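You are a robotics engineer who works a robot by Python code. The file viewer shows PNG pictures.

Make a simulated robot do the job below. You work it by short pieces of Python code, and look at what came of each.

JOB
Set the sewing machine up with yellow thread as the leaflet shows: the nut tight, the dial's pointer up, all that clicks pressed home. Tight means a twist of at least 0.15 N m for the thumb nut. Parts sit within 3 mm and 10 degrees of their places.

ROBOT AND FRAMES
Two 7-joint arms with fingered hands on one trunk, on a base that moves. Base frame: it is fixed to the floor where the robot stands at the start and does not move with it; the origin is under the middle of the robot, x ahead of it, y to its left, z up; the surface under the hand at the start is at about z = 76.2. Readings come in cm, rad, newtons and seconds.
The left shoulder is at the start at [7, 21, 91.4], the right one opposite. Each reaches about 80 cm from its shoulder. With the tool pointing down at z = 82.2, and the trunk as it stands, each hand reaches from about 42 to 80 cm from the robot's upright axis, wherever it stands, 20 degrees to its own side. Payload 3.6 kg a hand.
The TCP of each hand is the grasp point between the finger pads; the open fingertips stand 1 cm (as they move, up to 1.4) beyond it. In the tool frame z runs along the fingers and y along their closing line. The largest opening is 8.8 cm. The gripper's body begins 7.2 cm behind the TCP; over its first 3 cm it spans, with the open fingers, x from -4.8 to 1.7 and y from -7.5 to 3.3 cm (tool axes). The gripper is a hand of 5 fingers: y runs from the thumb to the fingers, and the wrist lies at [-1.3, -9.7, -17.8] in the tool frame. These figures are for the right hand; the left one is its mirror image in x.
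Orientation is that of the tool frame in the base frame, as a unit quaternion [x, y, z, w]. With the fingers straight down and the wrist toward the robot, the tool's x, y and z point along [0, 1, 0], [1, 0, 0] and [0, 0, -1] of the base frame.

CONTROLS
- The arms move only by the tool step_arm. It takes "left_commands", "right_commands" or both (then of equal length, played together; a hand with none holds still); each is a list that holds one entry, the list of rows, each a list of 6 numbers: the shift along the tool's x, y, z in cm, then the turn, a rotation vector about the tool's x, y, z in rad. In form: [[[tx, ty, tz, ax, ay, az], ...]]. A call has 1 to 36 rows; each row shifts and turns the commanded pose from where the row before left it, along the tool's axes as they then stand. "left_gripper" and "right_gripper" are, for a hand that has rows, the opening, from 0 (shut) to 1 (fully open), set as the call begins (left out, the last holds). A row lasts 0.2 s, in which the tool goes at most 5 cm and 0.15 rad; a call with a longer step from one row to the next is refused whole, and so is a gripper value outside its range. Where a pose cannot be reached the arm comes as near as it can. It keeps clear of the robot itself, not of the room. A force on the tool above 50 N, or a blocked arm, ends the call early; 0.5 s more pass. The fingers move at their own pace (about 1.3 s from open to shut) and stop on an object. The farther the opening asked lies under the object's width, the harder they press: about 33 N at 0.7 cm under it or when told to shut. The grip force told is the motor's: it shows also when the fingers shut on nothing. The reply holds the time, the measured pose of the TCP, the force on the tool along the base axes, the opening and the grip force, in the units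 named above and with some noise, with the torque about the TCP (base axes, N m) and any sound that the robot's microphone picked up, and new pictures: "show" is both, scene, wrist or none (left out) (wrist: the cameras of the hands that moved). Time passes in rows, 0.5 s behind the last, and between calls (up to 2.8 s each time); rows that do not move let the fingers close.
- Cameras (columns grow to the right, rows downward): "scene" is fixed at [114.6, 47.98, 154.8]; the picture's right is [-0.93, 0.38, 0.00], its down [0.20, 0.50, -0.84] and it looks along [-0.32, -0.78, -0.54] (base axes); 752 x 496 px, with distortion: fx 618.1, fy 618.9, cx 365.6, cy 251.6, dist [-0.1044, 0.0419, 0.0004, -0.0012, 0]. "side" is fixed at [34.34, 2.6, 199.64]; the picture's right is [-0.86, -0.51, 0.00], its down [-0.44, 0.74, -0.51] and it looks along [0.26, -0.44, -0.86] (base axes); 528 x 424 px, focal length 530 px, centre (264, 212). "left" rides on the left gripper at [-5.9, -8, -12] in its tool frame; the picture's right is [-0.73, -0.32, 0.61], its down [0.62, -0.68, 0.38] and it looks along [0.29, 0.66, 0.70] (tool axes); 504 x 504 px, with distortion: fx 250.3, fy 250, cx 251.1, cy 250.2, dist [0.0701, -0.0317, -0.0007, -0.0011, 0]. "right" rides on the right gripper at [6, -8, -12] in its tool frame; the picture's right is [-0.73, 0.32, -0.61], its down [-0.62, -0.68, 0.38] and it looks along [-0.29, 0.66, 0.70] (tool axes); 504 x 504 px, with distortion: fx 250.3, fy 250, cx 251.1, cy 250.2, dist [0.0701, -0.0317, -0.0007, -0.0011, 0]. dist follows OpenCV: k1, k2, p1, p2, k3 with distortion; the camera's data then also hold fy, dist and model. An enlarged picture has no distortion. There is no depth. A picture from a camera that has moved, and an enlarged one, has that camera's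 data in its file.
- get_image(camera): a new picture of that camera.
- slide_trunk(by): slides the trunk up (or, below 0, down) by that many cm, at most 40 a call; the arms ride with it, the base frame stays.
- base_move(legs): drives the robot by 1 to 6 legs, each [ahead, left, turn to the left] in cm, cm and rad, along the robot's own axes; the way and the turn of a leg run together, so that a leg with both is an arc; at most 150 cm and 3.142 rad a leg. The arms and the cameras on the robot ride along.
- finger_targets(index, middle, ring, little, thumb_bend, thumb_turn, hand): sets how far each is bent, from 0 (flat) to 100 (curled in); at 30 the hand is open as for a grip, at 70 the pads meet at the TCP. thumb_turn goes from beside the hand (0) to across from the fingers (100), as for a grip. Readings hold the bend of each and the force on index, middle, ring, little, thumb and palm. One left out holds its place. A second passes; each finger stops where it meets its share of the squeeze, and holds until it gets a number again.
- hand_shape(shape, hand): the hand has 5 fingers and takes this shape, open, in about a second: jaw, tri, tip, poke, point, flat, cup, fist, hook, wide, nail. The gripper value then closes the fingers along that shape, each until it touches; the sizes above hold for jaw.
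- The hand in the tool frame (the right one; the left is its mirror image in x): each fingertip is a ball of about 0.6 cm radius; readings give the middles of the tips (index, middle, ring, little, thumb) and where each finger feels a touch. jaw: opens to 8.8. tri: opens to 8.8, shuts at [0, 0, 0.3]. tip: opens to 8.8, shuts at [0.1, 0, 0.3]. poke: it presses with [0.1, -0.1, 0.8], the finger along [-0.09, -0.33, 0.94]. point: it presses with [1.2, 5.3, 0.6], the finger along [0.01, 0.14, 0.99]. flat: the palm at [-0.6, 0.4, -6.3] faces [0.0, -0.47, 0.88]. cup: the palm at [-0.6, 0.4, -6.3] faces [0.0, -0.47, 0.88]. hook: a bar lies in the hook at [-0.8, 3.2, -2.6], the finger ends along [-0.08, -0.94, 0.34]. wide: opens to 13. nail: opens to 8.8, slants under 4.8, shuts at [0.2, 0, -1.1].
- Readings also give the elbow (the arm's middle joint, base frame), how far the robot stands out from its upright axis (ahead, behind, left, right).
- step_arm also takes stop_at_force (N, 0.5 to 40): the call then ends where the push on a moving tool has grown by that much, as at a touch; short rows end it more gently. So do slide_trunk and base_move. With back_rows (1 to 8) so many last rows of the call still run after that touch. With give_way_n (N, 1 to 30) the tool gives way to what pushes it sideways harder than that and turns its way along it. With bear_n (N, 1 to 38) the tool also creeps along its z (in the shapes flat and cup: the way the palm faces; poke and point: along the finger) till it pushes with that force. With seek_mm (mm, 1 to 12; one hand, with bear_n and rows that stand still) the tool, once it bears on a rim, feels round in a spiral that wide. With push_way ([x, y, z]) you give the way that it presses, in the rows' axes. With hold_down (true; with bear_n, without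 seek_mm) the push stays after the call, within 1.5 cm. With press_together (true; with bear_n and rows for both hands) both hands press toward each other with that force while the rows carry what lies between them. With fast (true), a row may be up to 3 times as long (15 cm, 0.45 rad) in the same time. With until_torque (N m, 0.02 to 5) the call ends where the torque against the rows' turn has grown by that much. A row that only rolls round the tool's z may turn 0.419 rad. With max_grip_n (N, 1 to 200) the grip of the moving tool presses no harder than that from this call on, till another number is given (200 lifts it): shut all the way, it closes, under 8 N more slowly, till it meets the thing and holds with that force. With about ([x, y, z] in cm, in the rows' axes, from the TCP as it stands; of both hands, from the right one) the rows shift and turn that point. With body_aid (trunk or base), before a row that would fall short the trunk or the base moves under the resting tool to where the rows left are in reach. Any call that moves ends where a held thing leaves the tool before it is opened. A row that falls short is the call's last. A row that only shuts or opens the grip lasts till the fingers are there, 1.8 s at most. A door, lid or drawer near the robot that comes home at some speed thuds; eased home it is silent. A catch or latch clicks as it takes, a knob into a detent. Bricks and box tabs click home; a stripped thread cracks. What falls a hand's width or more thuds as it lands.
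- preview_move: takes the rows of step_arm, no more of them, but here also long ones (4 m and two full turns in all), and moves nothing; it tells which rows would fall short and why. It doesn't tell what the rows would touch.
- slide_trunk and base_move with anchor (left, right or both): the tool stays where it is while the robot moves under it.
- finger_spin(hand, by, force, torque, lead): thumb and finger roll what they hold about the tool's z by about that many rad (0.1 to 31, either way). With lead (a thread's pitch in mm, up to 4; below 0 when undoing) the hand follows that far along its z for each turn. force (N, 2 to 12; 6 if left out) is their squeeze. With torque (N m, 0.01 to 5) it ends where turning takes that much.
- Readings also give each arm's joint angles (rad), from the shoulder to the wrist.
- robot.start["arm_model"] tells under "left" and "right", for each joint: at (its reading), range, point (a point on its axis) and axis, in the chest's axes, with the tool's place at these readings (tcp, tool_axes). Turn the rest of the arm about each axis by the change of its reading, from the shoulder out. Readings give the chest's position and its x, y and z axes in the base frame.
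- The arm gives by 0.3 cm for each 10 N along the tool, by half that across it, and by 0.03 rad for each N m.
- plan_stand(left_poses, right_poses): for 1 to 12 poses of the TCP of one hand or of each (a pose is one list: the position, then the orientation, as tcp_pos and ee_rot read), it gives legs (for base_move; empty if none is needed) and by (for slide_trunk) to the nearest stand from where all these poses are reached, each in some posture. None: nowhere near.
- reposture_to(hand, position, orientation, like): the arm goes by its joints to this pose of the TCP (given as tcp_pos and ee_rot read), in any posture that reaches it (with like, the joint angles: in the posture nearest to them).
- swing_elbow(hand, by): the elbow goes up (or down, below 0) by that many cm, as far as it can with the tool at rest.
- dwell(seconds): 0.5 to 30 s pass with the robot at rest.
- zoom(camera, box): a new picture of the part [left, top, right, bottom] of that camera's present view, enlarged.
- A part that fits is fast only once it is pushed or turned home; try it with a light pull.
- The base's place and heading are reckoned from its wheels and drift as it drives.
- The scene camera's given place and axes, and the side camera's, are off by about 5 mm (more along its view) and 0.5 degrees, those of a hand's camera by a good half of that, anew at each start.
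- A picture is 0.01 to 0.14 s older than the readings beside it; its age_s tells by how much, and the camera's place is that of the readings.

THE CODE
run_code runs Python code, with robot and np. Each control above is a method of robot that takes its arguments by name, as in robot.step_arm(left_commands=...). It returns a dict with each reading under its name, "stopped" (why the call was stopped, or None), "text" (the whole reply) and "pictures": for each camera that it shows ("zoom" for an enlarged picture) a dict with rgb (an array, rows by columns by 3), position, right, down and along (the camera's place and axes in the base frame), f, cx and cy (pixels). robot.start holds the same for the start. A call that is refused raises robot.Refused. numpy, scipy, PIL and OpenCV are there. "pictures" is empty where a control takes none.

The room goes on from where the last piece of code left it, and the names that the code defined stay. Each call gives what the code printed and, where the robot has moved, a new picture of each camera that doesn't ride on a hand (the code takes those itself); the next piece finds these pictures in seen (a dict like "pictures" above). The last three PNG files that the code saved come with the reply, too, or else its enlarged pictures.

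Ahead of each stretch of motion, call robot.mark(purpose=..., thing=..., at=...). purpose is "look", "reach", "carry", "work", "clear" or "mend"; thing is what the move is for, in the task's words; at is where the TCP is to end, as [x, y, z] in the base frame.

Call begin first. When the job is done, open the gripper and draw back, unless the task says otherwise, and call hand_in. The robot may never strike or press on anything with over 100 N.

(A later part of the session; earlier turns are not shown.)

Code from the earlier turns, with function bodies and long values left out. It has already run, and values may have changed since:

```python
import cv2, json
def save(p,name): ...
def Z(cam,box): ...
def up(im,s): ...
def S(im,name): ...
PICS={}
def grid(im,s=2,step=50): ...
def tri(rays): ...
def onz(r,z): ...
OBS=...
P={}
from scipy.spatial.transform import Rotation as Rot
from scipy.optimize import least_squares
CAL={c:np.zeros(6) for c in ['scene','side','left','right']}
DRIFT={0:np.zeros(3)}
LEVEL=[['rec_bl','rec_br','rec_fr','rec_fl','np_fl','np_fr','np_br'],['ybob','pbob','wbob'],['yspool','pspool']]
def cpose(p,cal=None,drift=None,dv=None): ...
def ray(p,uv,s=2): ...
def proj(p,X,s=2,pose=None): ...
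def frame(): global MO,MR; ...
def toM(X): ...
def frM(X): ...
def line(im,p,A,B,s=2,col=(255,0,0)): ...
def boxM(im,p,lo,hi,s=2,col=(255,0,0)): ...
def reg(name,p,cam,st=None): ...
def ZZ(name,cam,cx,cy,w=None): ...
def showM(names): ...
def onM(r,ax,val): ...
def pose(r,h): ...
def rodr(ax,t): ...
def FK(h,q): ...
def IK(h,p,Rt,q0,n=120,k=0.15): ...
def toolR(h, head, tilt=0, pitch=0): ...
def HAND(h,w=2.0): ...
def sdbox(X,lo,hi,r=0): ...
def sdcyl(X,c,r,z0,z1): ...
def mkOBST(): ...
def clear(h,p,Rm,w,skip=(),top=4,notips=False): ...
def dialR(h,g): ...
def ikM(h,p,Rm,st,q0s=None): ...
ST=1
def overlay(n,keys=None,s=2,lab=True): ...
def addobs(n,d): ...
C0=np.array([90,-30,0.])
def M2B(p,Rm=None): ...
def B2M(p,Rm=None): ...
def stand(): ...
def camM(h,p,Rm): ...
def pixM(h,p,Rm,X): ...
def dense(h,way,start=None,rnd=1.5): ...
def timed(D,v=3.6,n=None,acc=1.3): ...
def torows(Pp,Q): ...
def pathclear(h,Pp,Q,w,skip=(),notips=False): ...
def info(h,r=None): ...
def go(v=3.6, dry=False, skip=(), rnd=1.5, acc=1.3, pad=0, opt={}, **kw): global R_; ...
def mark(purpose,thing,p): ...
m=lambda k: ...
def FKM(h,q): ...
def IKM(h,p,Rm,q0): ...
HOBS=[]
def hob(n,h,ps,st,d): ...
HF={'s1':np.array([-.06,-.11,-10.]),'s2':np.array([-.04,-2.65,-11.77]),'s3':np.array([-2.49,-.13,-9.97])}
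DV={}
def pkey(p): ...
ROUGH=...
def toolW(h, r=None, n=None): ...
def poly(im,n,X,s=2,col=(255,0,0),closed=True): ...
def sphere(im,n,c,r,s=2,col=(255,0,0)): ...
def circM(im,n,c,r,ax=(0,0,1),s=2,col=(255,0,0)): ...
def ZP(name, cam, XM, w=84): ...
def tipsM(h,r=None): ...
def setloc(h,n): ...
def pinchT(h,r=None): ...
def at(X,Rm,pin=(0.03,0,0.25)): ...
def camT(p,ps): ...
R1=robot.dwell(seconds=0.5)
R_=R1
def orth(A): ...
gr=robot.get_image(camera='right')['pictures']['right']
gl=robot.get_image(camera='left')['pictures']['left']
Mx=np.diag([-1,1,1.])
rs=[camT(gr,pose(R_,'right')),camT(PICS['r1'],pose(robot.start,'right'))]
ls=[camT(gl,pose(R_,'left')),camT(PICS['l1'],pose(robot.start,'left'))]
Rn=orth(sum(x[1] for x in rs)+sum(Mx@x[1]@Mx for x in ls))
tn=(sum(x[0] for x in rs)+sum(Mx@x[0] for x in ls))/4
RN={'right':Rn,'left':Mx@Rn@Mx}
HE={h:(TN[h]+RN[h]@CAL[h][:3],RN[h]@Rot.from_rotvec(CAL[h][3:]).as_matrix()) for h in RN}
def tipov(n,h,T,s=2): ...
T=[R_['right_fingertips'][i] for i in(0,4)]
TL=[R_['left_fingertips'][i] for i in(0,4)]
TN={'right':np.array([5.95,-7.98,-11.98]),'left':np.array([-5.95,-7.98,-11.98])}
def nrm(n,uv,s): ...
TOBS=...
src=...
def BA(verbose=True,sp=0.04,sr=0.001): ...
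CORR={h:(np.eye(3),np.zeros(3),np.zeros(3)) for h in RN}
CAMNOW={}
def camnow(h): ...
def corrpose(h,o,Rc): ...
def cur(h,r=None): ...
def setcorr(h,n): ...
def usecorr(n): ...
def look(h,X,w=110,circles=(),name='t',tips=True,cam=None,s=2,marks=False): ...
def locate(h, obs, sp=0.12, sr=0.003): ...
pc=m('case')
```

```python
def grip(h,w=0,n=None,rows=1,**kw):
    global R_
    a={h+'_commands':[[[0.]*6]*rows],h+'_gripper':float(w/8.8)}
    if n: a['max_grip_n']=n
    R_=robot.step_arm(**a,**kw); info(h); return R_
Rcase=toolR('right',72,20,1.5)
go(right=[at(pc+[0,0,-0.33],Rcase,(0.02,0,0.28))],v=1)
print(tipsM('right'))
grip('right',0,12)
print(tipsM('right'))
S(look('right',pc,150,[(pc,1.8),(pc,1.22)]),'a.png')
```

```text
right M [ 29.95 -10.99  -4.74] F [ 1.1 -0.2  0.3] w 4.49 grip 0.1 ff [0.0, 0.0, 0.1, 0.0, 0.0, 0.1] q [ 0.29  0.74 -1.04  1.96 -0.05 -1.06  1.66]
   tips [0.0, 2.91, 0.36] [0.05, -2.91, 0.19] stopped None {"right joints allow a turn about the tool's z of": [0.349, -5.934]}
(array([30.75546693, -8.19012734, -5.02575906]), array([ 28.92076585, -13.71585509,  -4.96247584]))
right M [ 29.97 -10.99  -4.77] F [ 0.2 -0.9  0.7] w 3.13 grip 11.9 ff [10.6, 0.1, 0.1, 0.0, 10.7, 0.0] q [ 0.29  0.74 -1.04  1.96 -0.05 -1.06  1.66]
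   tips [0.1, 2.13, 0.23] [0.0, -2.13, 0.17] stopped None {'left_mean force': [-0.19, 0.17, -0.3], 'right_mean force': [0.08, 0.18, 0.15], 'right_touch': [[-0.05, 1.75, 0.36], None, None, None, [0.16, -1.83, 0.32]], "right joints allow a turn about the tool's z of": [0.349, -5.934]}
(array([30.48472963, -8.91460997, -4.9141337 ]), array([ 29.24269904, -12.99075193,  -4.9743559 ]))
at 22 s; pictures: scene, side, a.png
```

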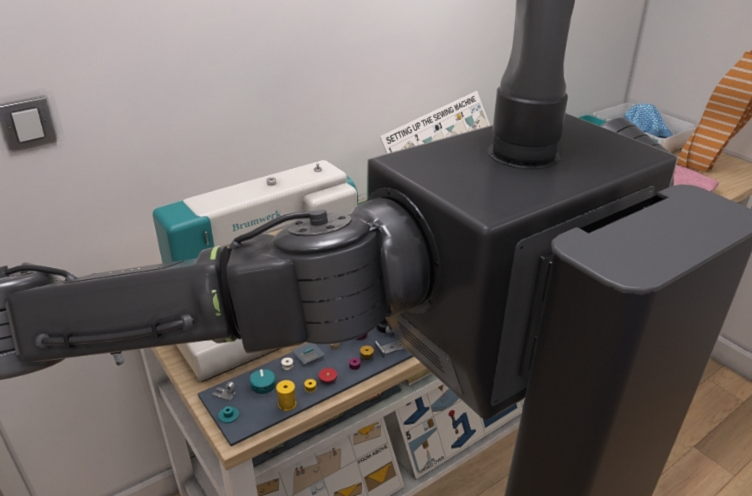

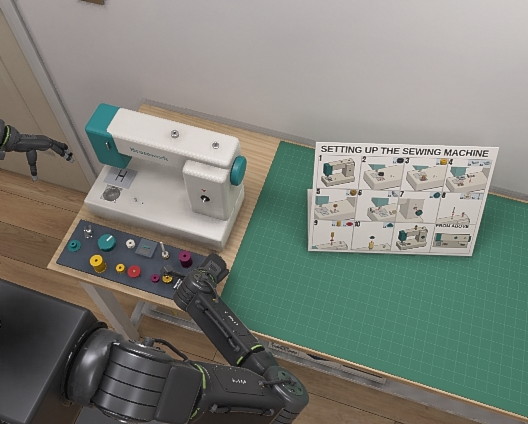

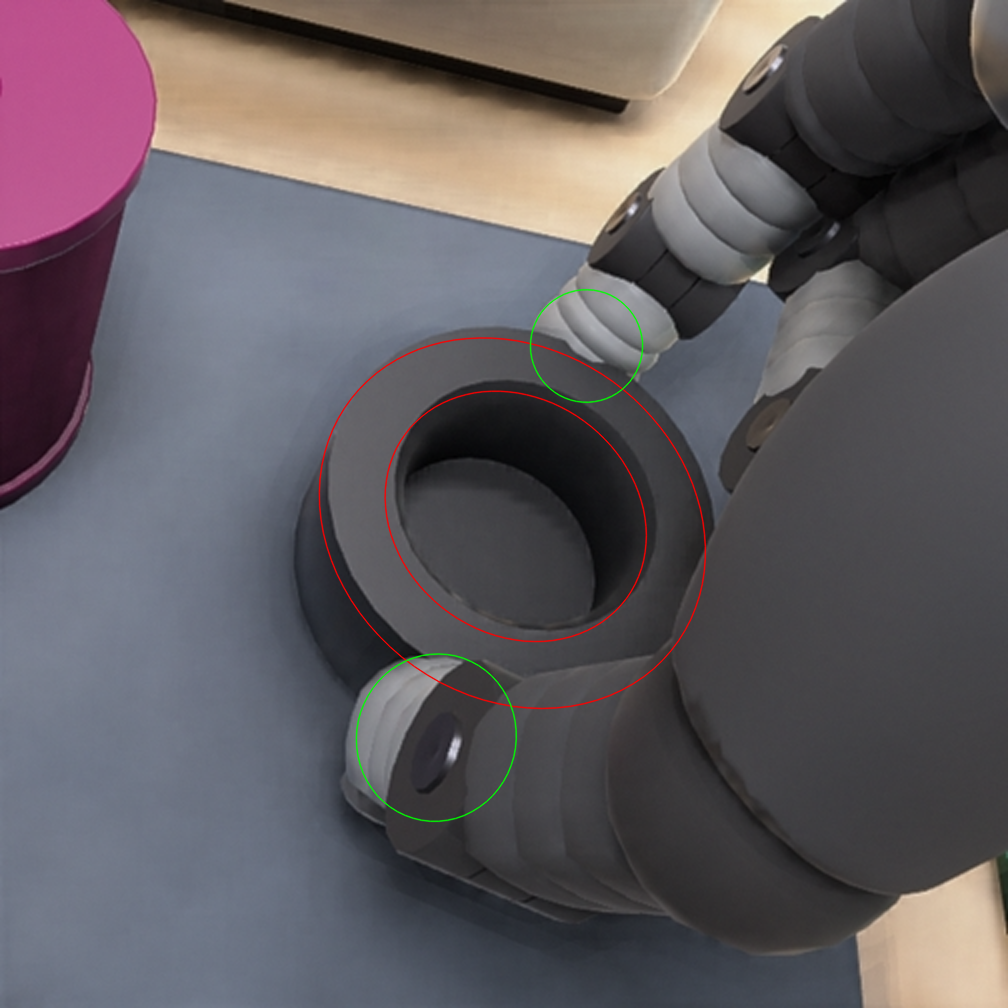

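```python
p,Rm=cur('right'); offc=Rm.T@(pc+[0.05,0.08,0]-p); print(offc)
def place(X,Rm,off): return (np.array(X,float)-Rm@off,Rm)
way=[(p+[0,0,5],Rm),([27,-10,5.8],Rm),([12,-5,5.8],Rm),place([1,-0.3,3.8],Rm,offc),place([0,0,1.9],Rm,offc)]
go(right=way,rnd=3,dry=True,skip=['case'])
```

```text
[0.14945388 0.09662067 0.0438256 ]
right 15 rows [(0.59, 'table', 'tdist', 0), (1.06, 'head', 'iprox', 80), (1.19, 'bed', 'tdist', 82)]
every row is in reach
right fingertips at the last pose, as now bent (base frame): [[106.5, -42.9, 84.7], [104.4, -40.2, 88.7], [103.0, -39.7, 88.8], [102.0, -39.5, 88.9], [106.8, -38.6, 84.6]]
at 22 s; pictures: scene, side
```

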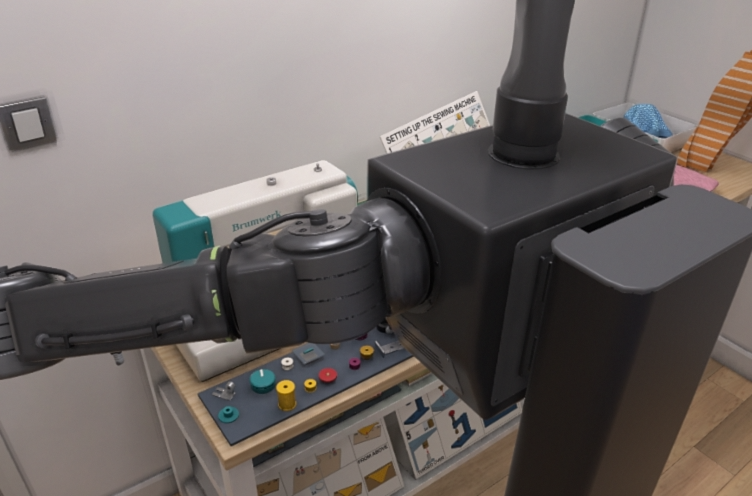

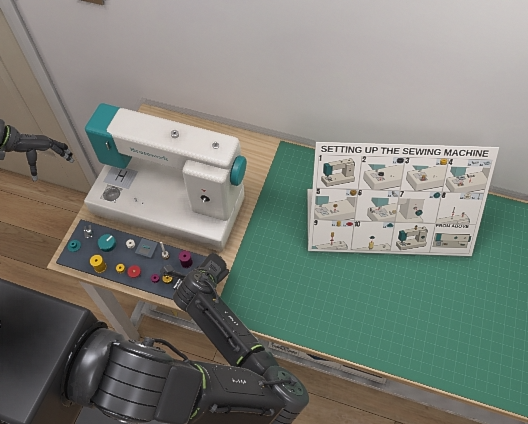

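```python
way[-1]=place([0,0,2.1],Rm,offc)
mark('carry','bobbin case',[0,0,0.7])
go(right=way,rnd=3,v=3,acc=0.9)
p,Rm=cur('right'); c=p+Rm@offc; ax=np.array([0,0,1.]); print(c)
S(look('right',c,200,[(c,1.8),(c,1.22)],name='ra',marks=True),'a.png')
S(look('right',[0,0,1],130,[(c,1.8),(c,1.22),(c-[0,0,1.45],1.8)],name='la',cam='left',marks=True),'b.png')
```

```text
right M [ 0.19 -0.09  2.3 ] F [-0.8 -0.1 -0.3] w 3.09 grip 12.5 ff [10.9, 0.1, 0.1, 0.0, 10.9, 0.0] q [ 1.07 -0.16 -1.64  1.11  0.35 -1.2   1.98]
   tips [0.1, 2.13, 0.23] [0.08, -2.08, 0.24] stopped None {'right_touch': [[0.02, 1.73, 0.33], None, None, None, [0.1, -1.79, 0.26]], "right joints allow a turn about the tool's z of": [0.349, -2.094]}
[0.07809366 0.05373319 2.30733355]
at 26 s; pictures: scene, side, a.png, b.png
```

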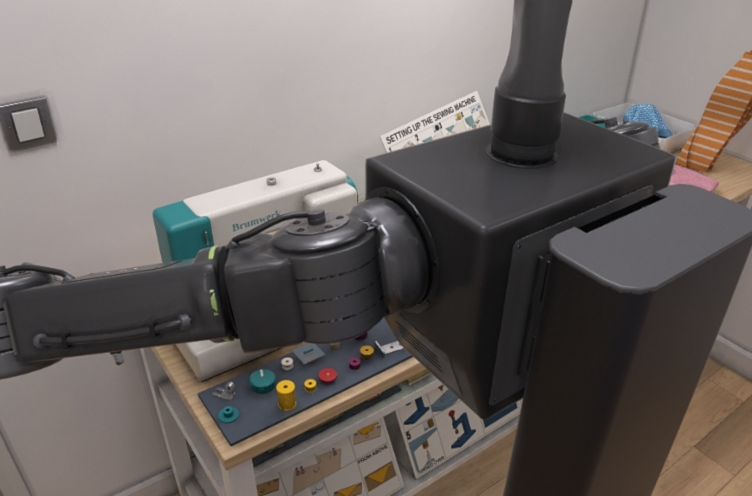

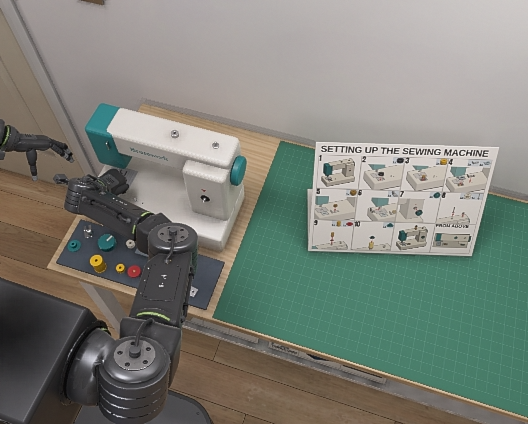

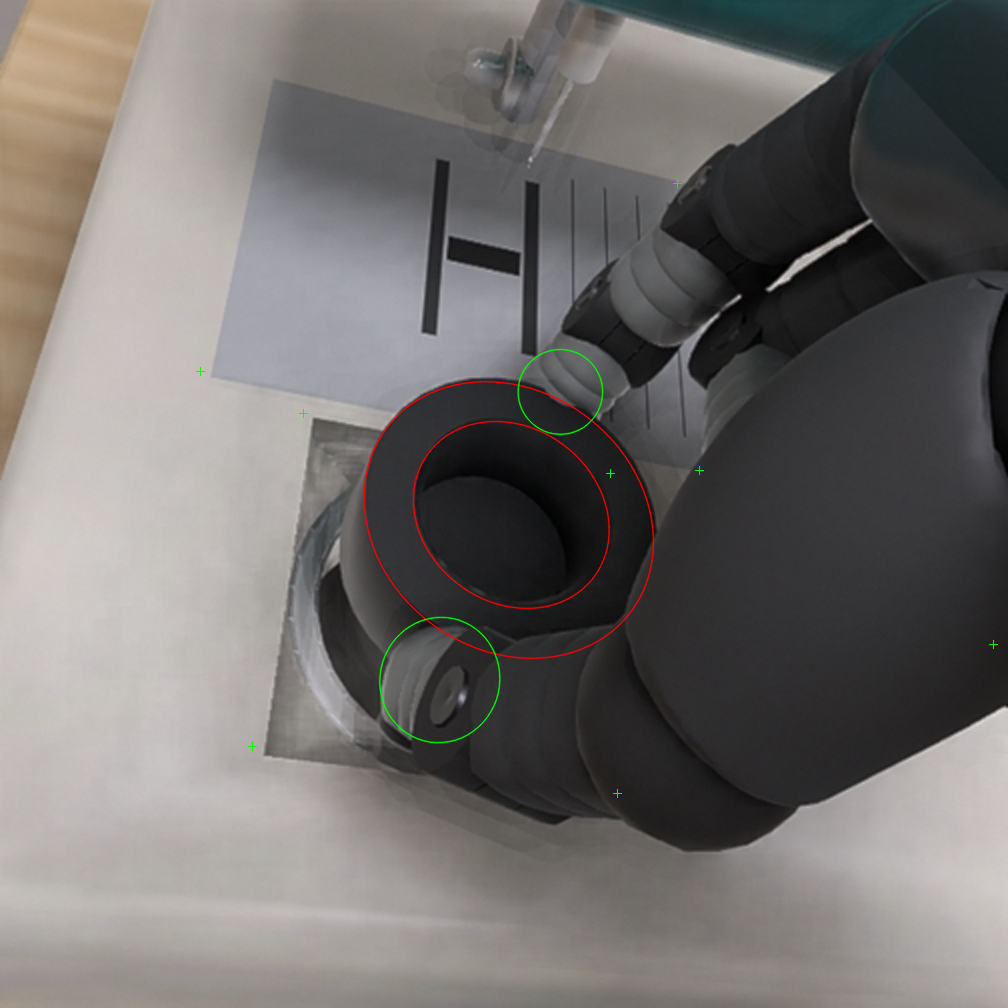

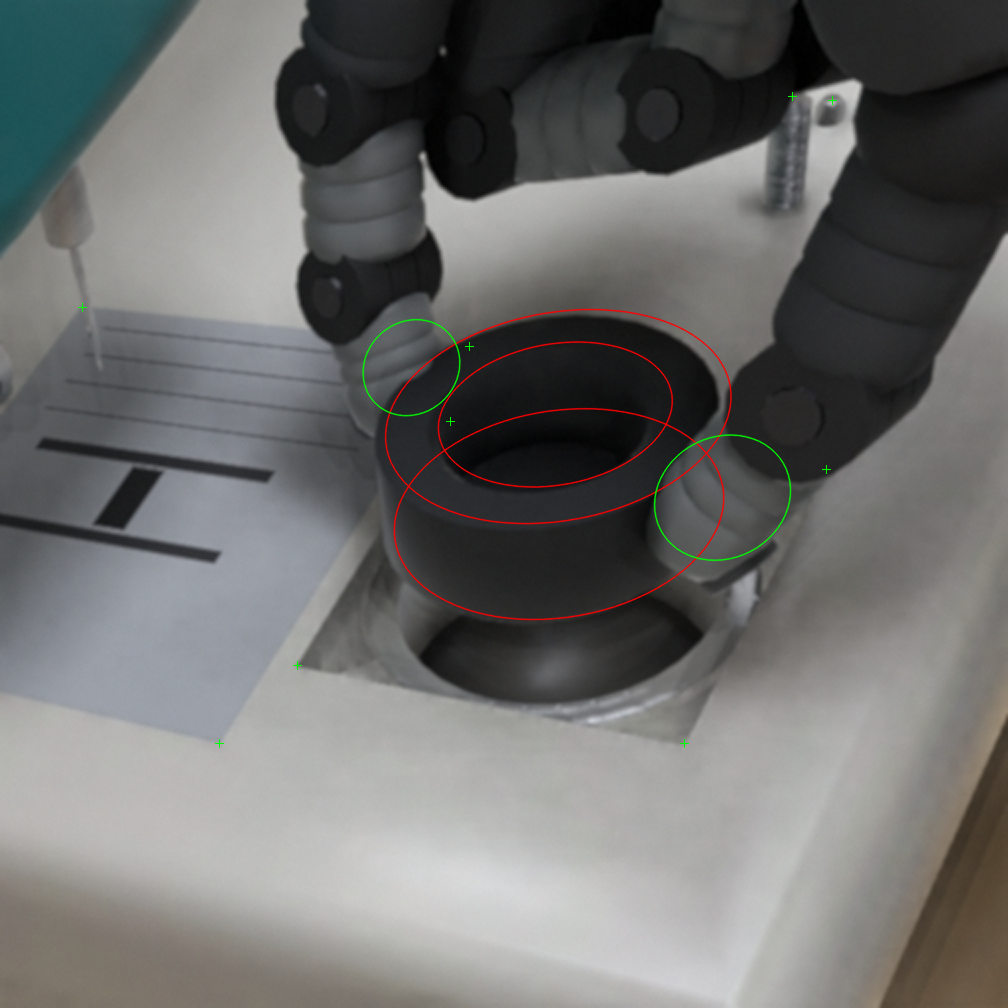

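```python
from scipy.ndimage import map_coordinates, gaussian_filter
P['np_bl']=frM([-3.745,8.61,0.01])
locate('right',[('ra','np_fl',(212,377)),('ra','rec_bl',(313,418)),('ra','rec_fl',(264,755)),('ra','np_bl',(273,79))])
def axR(ax):
    ax=np.array(ax,float); ax/=np.linalg.norm(ax); v=np.cross([0,0,1],ax); s=np.linalg.norm(v)
    return np.eye(3) if s<1e-9 else rodr(v/s,np.arctan2(s,ax[2]))
def cpts(c,Ro,r,z,t): return frM(c+(np.stack([r*np.cos(t),r*np.sin(t),np.full_like(t,z)],1))@Ro.T)
def fitpts(c,ax,obs,sc=0.3,sa=0.1,free=()):
    # obs: (picture, radius, height along the axis, [pixels]); fits centre and axis
    R0_=axR(ax); t=np.linspace(0,2*np.pi,361)
    def f(x):
        Ro=R0_@Rot.from_rotvec([x[3],x[4],0]).as_matrix(); r=[x[:3]/sc,x[3:5]/sa]
        for n,rr,z,uvs in obs:
            U=proj(n,cpts(c+x[:3],Ro,rr,z,t)); cen=U.mean(0)
            for uv in uvs:
                i=np.linalg.norm(U[:-1]-uv,axis=1).argmin(); tg=U[i+1]-U[i-1 if i else -2]; nn=np.array([tg[1],-tg[0]])/np.linalg.norm(tg)
                r.append([nn@(uv-U[i])/1.5])
        return np.concatenate(r)
    s=least_squares(f,np.zeros(5),loss='soft_l1',diff_step=None,x_scale=[.1,.1,.1,.05,.05]); x=s.x
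    ax=(R0_@Rot.from_rotvec([x[3],x[4],0]).as_matrix())[:,2]
    return c+x[:3],ax,s.fun[5:]*1.5
def edges(n,c,ax,r,z,win=10,N=72,thr=1.0):
    im=gaussian_filter(up(PICS[n]['rgb'],2).astype(float),(1.5,1.5,0)); t=np.linspace(0,2*np.pi,N,endpoint=False); Ro=axR(ax)
    U=proj(n,cpts(c,Ro,r,z,t)); T=proj(n,cpts(c,Ro,r,z,t+.01))-U; Nn=np.stack([T[:,1],-T[:,0]],1)/np.linalg.norm(T,axis=1)[:,None]
    out=[]; d=np.arange(-win,win+.1,.5)
    for u,nn in zip(U,Nn):
        Q=u+d[:,None]*nn
        if Q.min()<2 or (Q[:,0]>im.shape[1]-3).any() or (Q[:,1]>im.shape[0]-3).any(): continue
        v=np.stack([map_coordinates(im[...,k],[Q[:,1],Q[:,0]],order=1) for k in range(3)],1)
        g=np.linalg.norm(np.gradient(np.sqrt(v+1)*20,axis=0),axis=1)*2; i=g.argmax()
        if 1<i<len(d)-2 and g[i]>thr: out.append(Q[i])
    return out
def autofit(c,ax,model,wins=(14,8,4,3),sc=0.3,sa=0.1,show=True,gain=1):
    c0=np.array(c,float); ax0=np.array(ax,float); c=c0; ax=ax0
    for w in wins:
        obs=[(n,r,z,edges(n,c,ax,r,z,w)) for n,r,z in model]
        c,ax,res=fitpts(c,ax,obs,sc,sa)
    print('centre',c.round(3),'axis',ax.round(3),'inliers',(abs(res)<1.5).sum(),'/',len(res))
    if show:
        for n,fn in zip(dict.fromkeys(mm[0] for mm in model),['a.png','b.png','c.png']):
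            im=up(PICS[n]['rgb'],2).copy()
            if gain!=1: im=(255*(im/255.)**(1/gain)).astype(np.uint8)
            for nn,r,z in model:
                if nn==n: circM(im,n,c+ax*z,r,ax)
            S(im,fn)
    return c,ax
p,Rm=cur('right'); c=p+Rm@offc
cc,ax=autofit(c,[0,0,1],[('ra',1.8,0),('ra',1.22,0),('ra',1.8,-1.45),('ra',1.08,-1.2),('la',1.8,0),('la',1.22,0),('la',1.8,-1.45)],gain=1.6)
print(c,tipsM('right'))
```

```text
resid [-1.5 -0.2  0.   0.   0.4 -0.1  0.9  0.4]
corr right tcp shift [-0.137  0.097 -0.075] total [-0.19 -0.08 -0.12] [-0.1   0.09 -0.02]
centre [-0.068  0.129  2.337] axis [0.006 0.004 1.   ] inliers 274 / 320
[-0.05828709  0.15141673  2.23295888] (array([0.57679748, 2.08709878, 2.08619134]), array([-0.75363793, -1.9057127 ,  1.9766554 ]))
at 26 s; pictures: a.png, b.png
```

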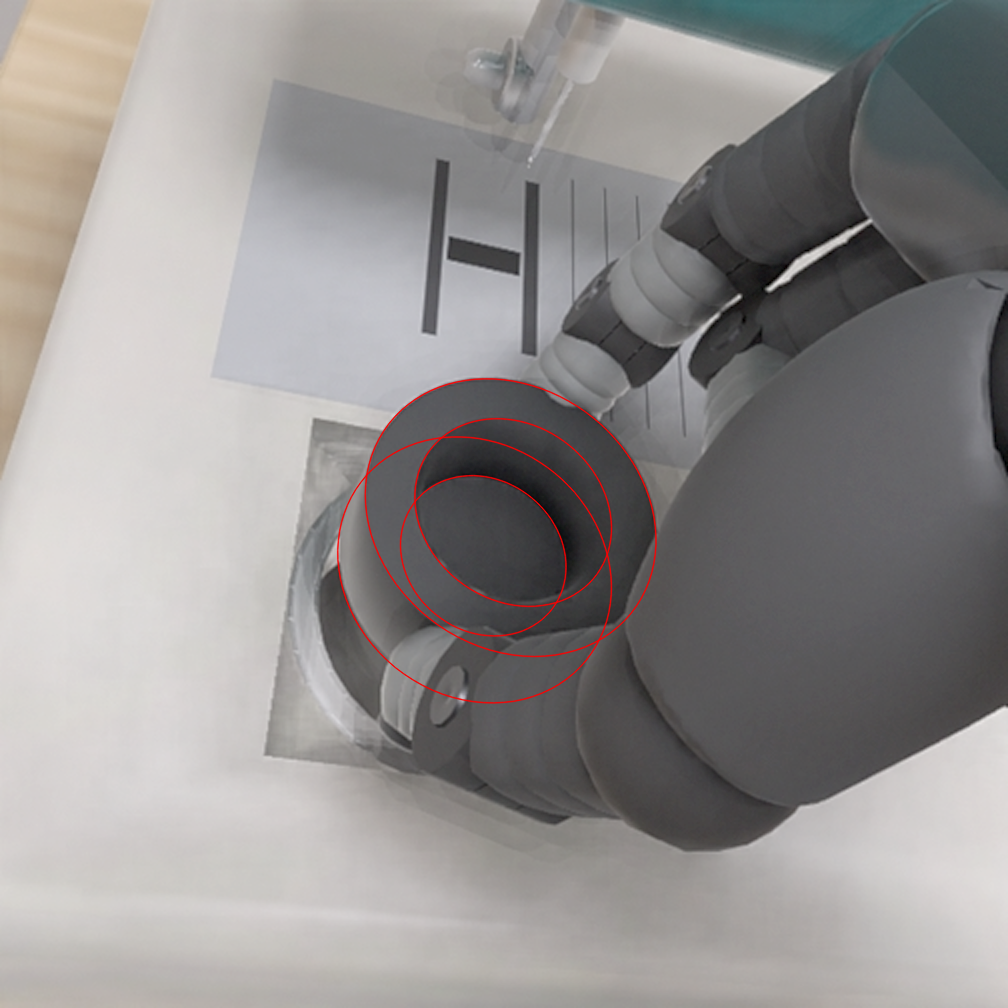

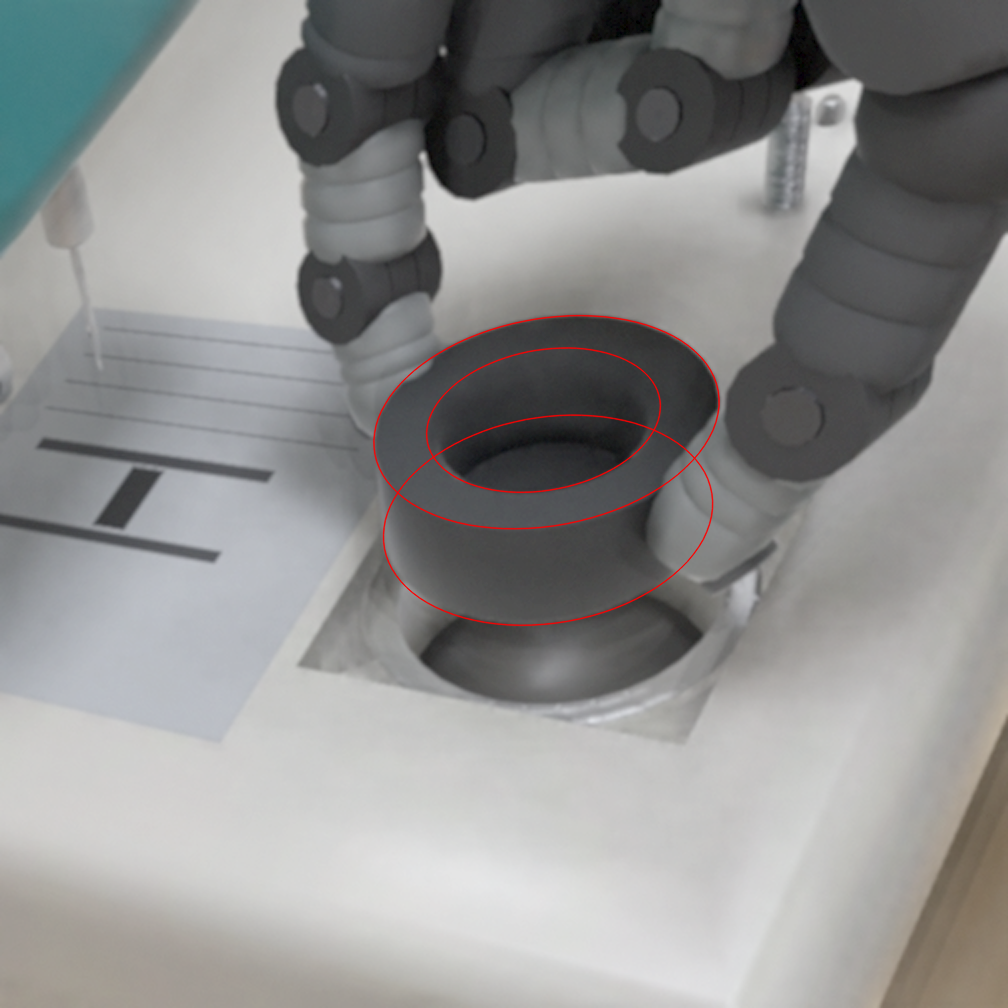

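```python
p,Rm=cur('right'); offc=Rm.T@(cc-p)
go(right=[place([0,0,1.7],Rm,offc),place([0,0,0.85],Rm,offc)],v=0.3,rnd=0.2,opt=dict(stop_at_force=2.5))
p,Rm=cur('right'); c=p+Rm@offc; print(c)
look('right',c,200,name='ra'); look('right',[0,0,1],130,name='la',cam='left')
cc,ax=autofit(c,[0,0,1],[('ra',1.8,0),('ra',1.22,0),('ra',1.08,-1.2),('la',1.8,0),('la',1.22,0),('la',1.8,-1.45)],gain=1.6)
```

```text
right M [ 0.08 -0.15  1.  ] F [-0.3  0.6  0.8] w 3.0 grip 12.1 ff [12.1, 0.0, 0.0, 0.1, 13.8, 0.0] q [ 1.04 -0.17 -1.65  1.08  0.33 -1.17  1.99]
   tips [0.1, 2.1, 0.29] [0.24, -2.08, 0.19] stopped stopped in row 6 (right hand): the force on the tool changed by as much as was asked; the commanded pose now lies on the row's line, as far along as the tool got {'right_touch': [[0.01, 1.84, 0.3], None, None, None, [0.18, -1.82, 0.29]], "right joints allow a turn about the tool's z of": [0.349, -2.094], 'stopped in row 6 (right hand)': "the force on the tool changed by as much as was asked; the commanded pose now lies on the row's line, as far along as the tool got"}
[-0.04992933 -0.03009425  1.11963614]
centre [-0.098  0.068  1.108] axis [0.022 0.015 1.   ] inliers 242 / 283
at 28 s; pictures: scene, side, a.png, b.png
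```

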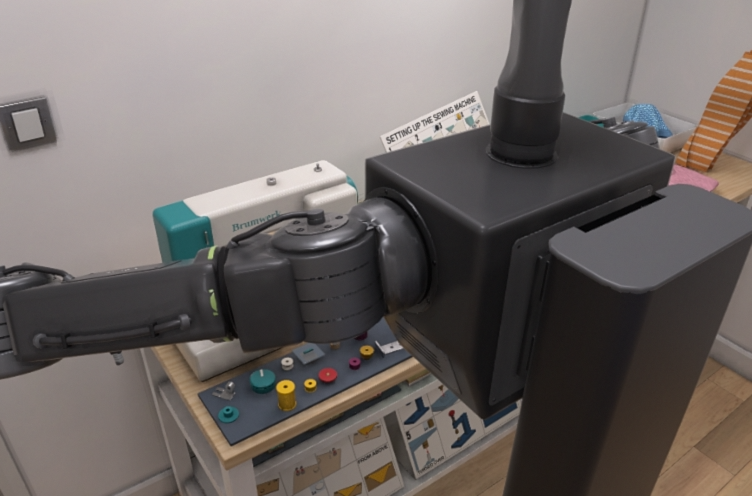

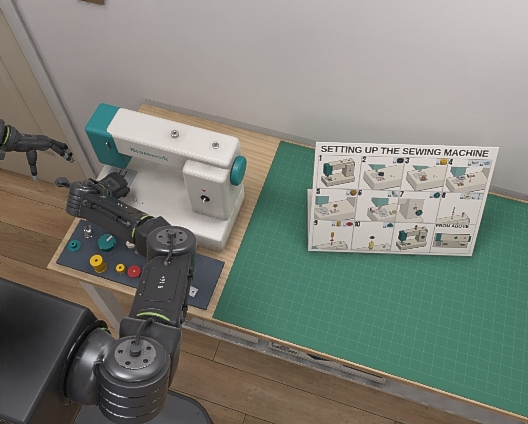

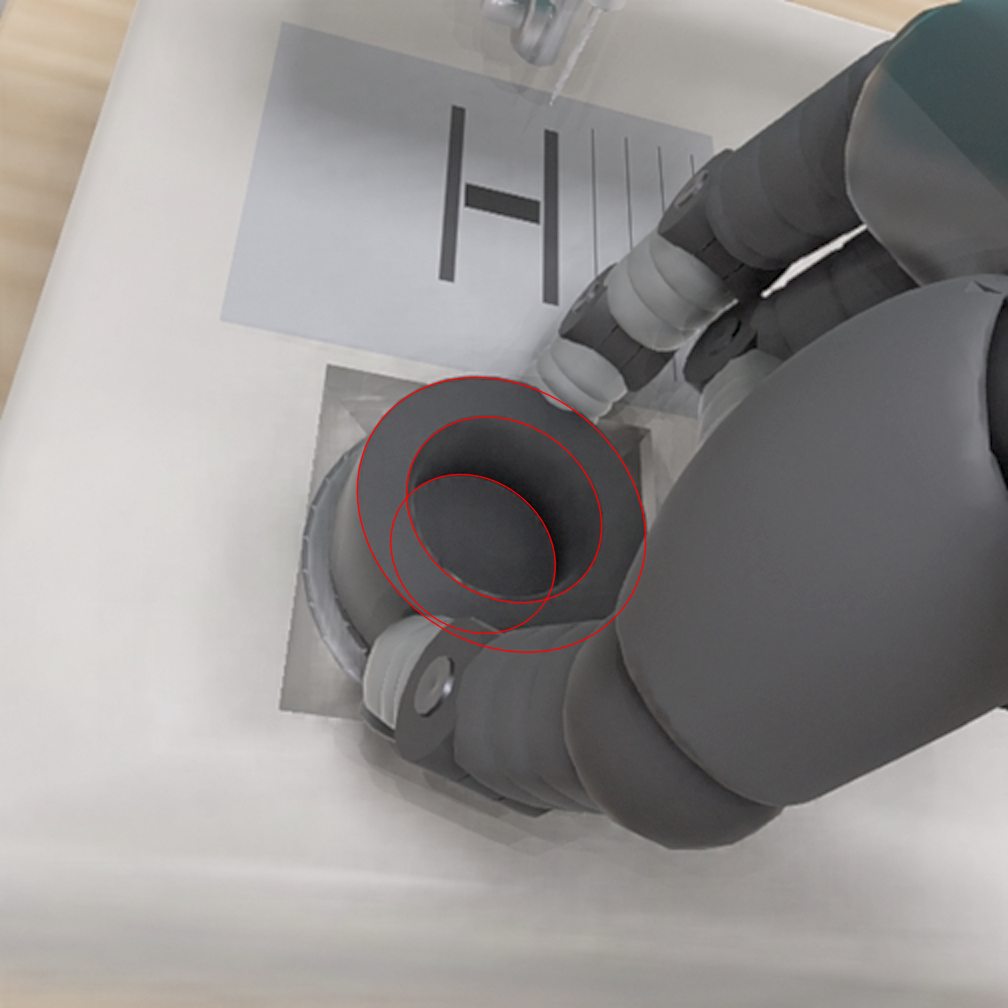

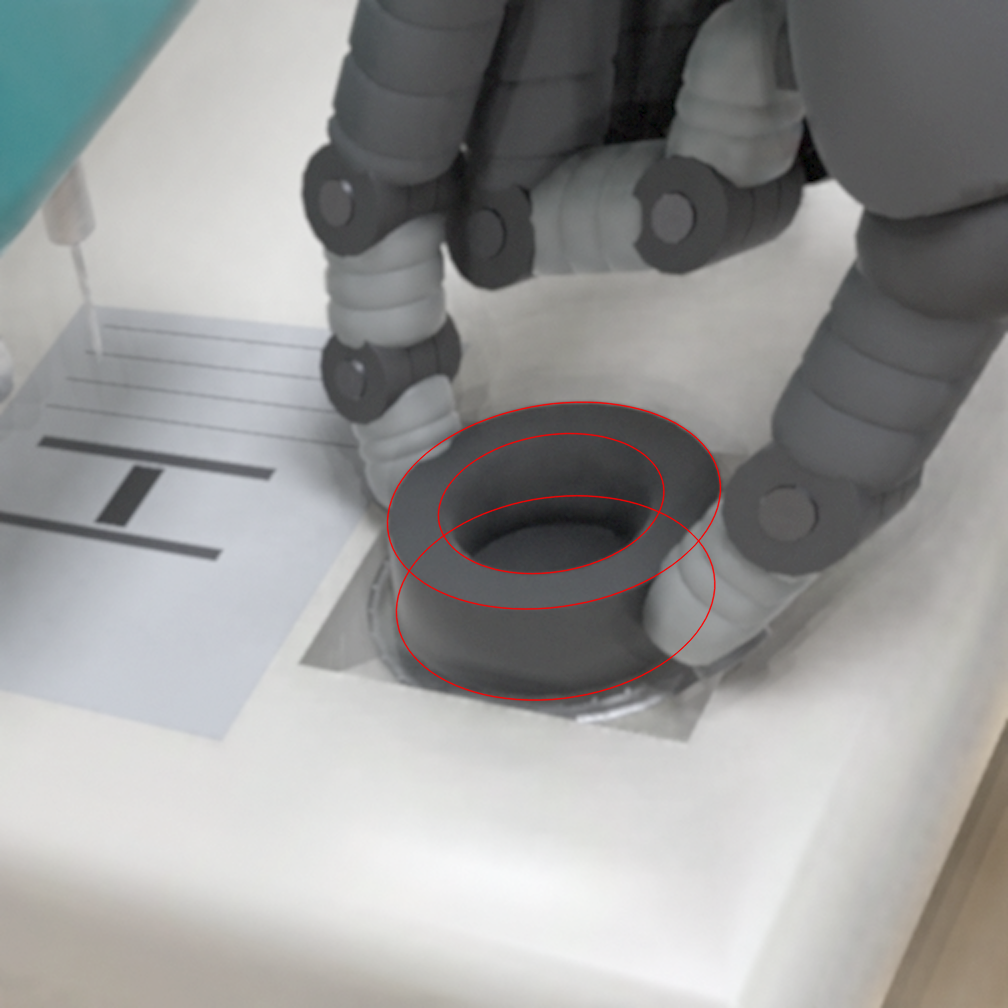

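```python
def nudge(h,d,n=2,**opt):
    global R_
    p,Rm=cur(h); r=(Rm.T@np.array(d,float)/n).tolist()+[0,0,0]
    R_=robot.step_arm(**{h+'_commands':[[r]*n]},**opt); info(h)
offc=Rm.T@(cc-p)
nudge('right',[0.11,-0.04,0.0])
p,Rm=cur('right'); c=p+Rm@offc; print(c)
look('right',c,200,name='ra'); look('right',[0,0,1],130,name='la',cam='left')
cc,ax=autofit(c,[0,0,1],[('ra',1.8,0),('ra',1.22,0),('ra',1.08,-1.2),('la',1.8,0),('la',1.22,0),('la',1.8,-1.45)],gain=1.6,show=False); print('bottom',cc-1.45*ax)
S(look('right',c,200,name='ra',marks=True,circles=[([0,0,-.35],1.95),(cc-1.45*ax,1.8,ax)]),'a.png')
```

```text
right M [ 0.11 -0.12  1.08] F [-1.2  2.   0.7] w 3.06 grip 12.2 ff [12.4, 0.0, 0.0, 0.0, 14.4, 0.0] q [ 1.04 -0.16 -1.65  1.09  0.33 -1.18  1.99]
   tips [0.1, 2.1, 0.29] [0.24, -2.08, 0.19] stopped None {'right_touch': [[0.0, 1.8, 0.36], None, None, None, [0.14, -1.77, 0.35]], "right joints allow a turn about the tool's z of": [0.349, -2.094]}
[-0.06142896  0.09714979  1.18000685]
centre [-0.055  0.048  1.287] axis [0.025 0.031 0.999] inliers 193 / 226
bottom [-0.09049664  0.00321279 -0.16187939]
at 29 s; pictures: scene, side, a.png
```

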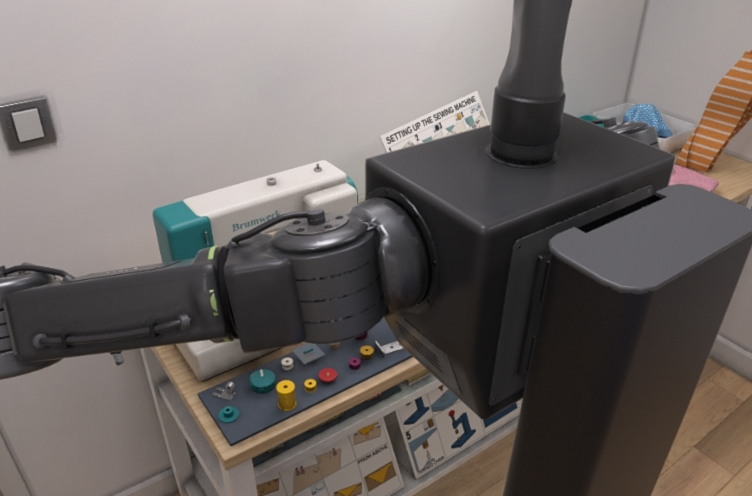

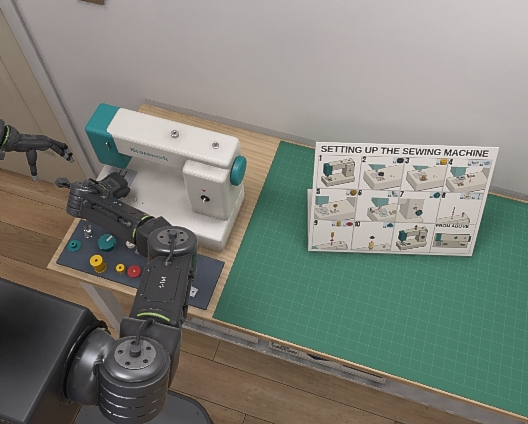

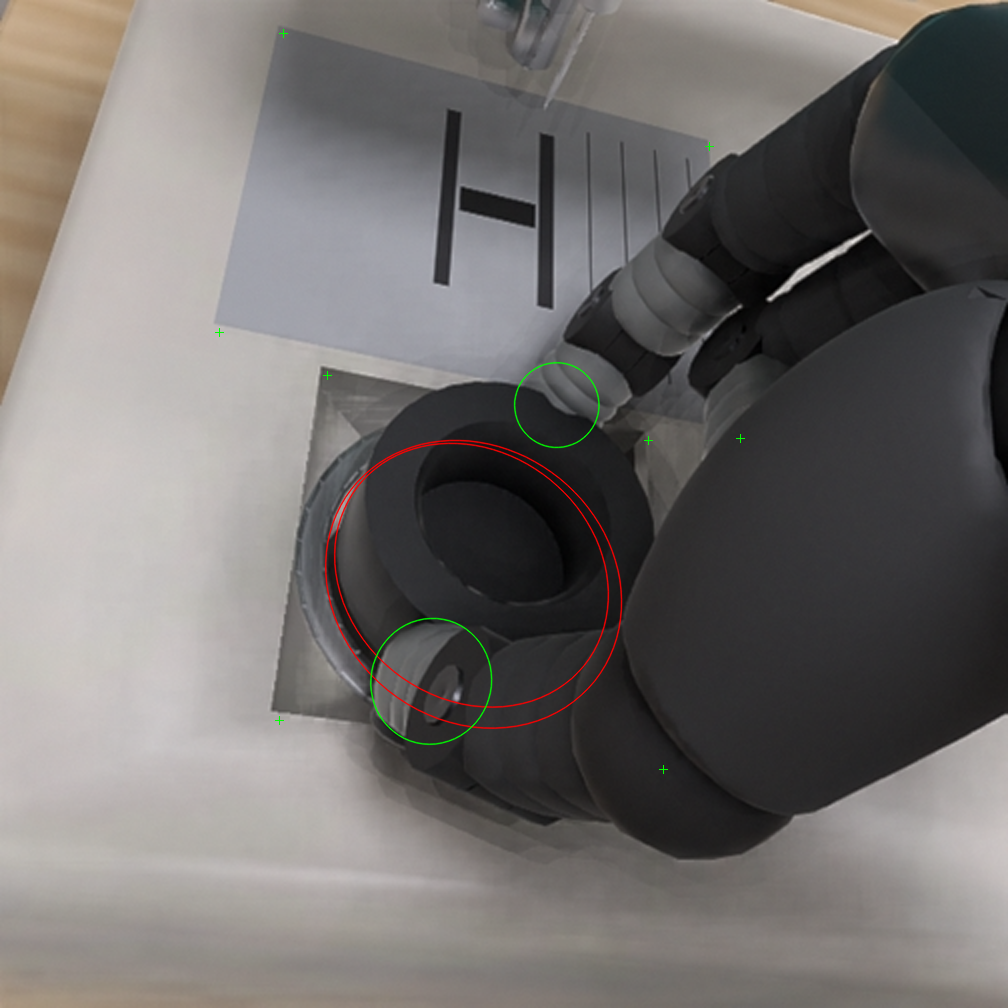

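```python
def seg(A,B,d=0.25,trim=0.15):
    A=np.array(A,float);B=np.array(B,float);L=np.linalg.norm(B-A);T=(B-A)/L; s=np.arange(trim,L-trim,d); return [(A+T*x,T) for x in s]
def rect(a0,b0,a1,b1,z,d=0.25): 
    C=[(a0,b0,z),(a1,b0,z),(a1,b1,z),(a0,b1,z)]; return sum([seg(C[i],C[(i+1)%4],d) for i in range(4)],[])
def circ(c,r,ax=(0,0,1),N=24):
    Ro=axR(ax); return [(np.array(c,float)+Ro@[r*np.cos(t),r*np.sin(t),0],Ro@[-np.sin(t),np.cos(t),0]) for t in np.linspace(0,2*np.pi,N,endpoint=False)]
IMC={}
def sqim(n):
    k=(n,id(PICS[n]))
    if k not in IMC:
        if len(IMC)>8: IMC.clear()
        IMC[k]=(PICS[n],np.sqrt(gaussian_filter(up(PICS[n]['rgb'],2).astype(np.float32),(1.5,1.5,0))+1)*20)
    return IMC[k][1]
def findedges(n,X,T,win,thr=0.8):
    im=sqim(n); U=proj(n,frM(X)); D=proj(n,frM(X+0.01*T))-U; Nn=np.stack([D[:,1],-D[:,0]],1)/np.linalg.norm(D,axis=1)[:,None]
    d=np.arange(-win,win+.1,.5); Q=U[:,None]+d[None,:,None]*Nn[:,None]
    ok=(Q.min((1,2))>2)&(Q[...,0].max(1)<im.shape[1]-3)&(Q[...,1].max(1)<im.shape[0]-3)
    o,Rc=cpose(PICS[n],dv=PICS[n].get('dv')); ok&=((frM(X)-o)@Rc[:,2]>1)
    v=np.stack([map_coordinates(im[...,k],[Q[...,1],Q[...,0]],order=1) for k in range(3)],-1)
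    g=np.linalg.norm(np.gradient(v,axis=1),axis=2)*2; i=g.argmax(1); ar=np.arange(len(X))
    ok&=(i>1)&(i<len(d)-2)&(g[ar,i]>thr)
    return ok,Q[ar,i],Nn
def autoloc(ns,feats,wins=(16,10,5,3),sp=0.12,sr=0.003,set_=True):
    if isinstance(ns,str): ns=[ns]
    X=np.array([f[0] for f in feats]);T=np.array([f[1] for f in feats]); h=PICS[ns[0]]['cam']
    dv=PICS[ns[0]]['dv'] if PICS[ns[0]].get('dv') is not None else np.zeros(6); dv0=dv*0.5
    for w in wins:
        E={n:findedges(n,X,T,w) for n in ns}
        def f(x):
            r=[(x-dv0)/np.array([sp]*3+[sr]*3)]
            for n,(ok,Q,Nn) in E.items():
                if ok.sum(): r.append(((proj(n,frM(X[ok]),pose=cpose(PICS[n],dv=x)).reshape(-1,2)-Q[ok])*Nn[ok]).sum(1)/2.5)
            return np.concatenate(r)
        s=least_squares(f,dv,loss='cauchy',f_scale=max(0.6,w/8),x_scale=[.1]*3+[.003]*3); dv=s.x
        for n in ns: PICS[n]['dv']=dv
    print(h,'located: inliers',int((abs(s.fun[6:])<0.6).sum()),'/',len(s.fun)-6,'of',len(X),end='; ')
    if set_ and h in RN: setcorr(h,ns[0])
    else: print()
def drawf(im,n,feats,col=(0,255,0)):
    X=np.array([f[0] for f in feats]); o,Rc=cpose(PICS[n],dv=PICS[n].get('dv')); X=X[(frM(X)-o)@Rc[:,2]>1]
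    for u in proj(n,frM(X)).reshape(-1,2):
        if np.abs(u).max()<3000: cv2.circle(im,(int(round(u[0]*4)),int(round(u[1]*4))),4,col,-1,cv2.LINE_AA,2)
    return im
print([ (k,m(k).round(3)) for k in ['np_fl','np_fr','np_br','rec_bl','rec_br','rec_fr','rec_fl']])
FB=rect(-3.745,2.62,3.735,8.61,0.01)+rect(-2.28,-2.28,2.28,2.28,0)
autoloc('ra',FB); autoloc('la',FB)
cc,ax=autofit(cc,ax,[('ra',1.8,0),('ra',1.22,0),('ra',1.08,-1.2),('la',1.8,0),('la',1.22,0),('la',1.8,-1.45)],show=False); print('bottom',cc-1.45*ax)
def show(n,fn,feats=(),circles=(),gain=1,tips=None):
    im=up(PICS[n]['rgb'],2).copy()
    if gain!=1: im=(255*(im/255.)**(1/gain)).astype(np.uint8)
    if len(feats): drawf(im,n,feats)
    for c in circles: circM(im,n,*c)
    if tips:
        for t,r_ in zip(tipsM(tips),(.55,.65)): sphere(im,n,frM(t),r_,2,(0,255,255))
    if fn: S(im,fn)
    return im
_=show('ra','a.png',FB,[(cc,1.8,ax),(cc,1.22,ax)],1.5); _=show('la','b.png',FB,[(cc,1.8,ax),(cc-1.45*ax,1.8,ax)],1.5)
```

```text
[('np_fl', array([-3.756,  2.628,  0.011])), ('np_fr', array([3.733, 2.628, 0.012])), ('np_br', array([3.710e+00, 8.599e+00, 8.000e-03])), ('rec_bl', array([-2.287,  2.3  , -0.004])), ('rec_br', array([2.278, 2.276, 0.008])), ('rec_fr', array([ 2.275, -2.288,  0.004])), ('rec_fl', array([-2.267, -2.287, -0.008]))]
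right located: inliers 120 / 128 of 176; corr right tcp shift [ 0.11  -0.025 -0.13 ] total [-0.08 -0.11 -0.25] [-0.02  0.06  0.04]
left located: inliers 98 / 106 of 176; corr left tcp shift [ 0.061  0.027 -0.067] total [ 0.09  0.11 -0.01] [0.02 0.07 0.1 ]
centre [4.800e-02 1.000e-03 1.195e+00] axis [0.026 0.027 0.999] inliers 247 / 277
bottom [ 0.01032398 -0.03886128 -0.25406485]
at 29 s; pictures: a.png, b.png
```

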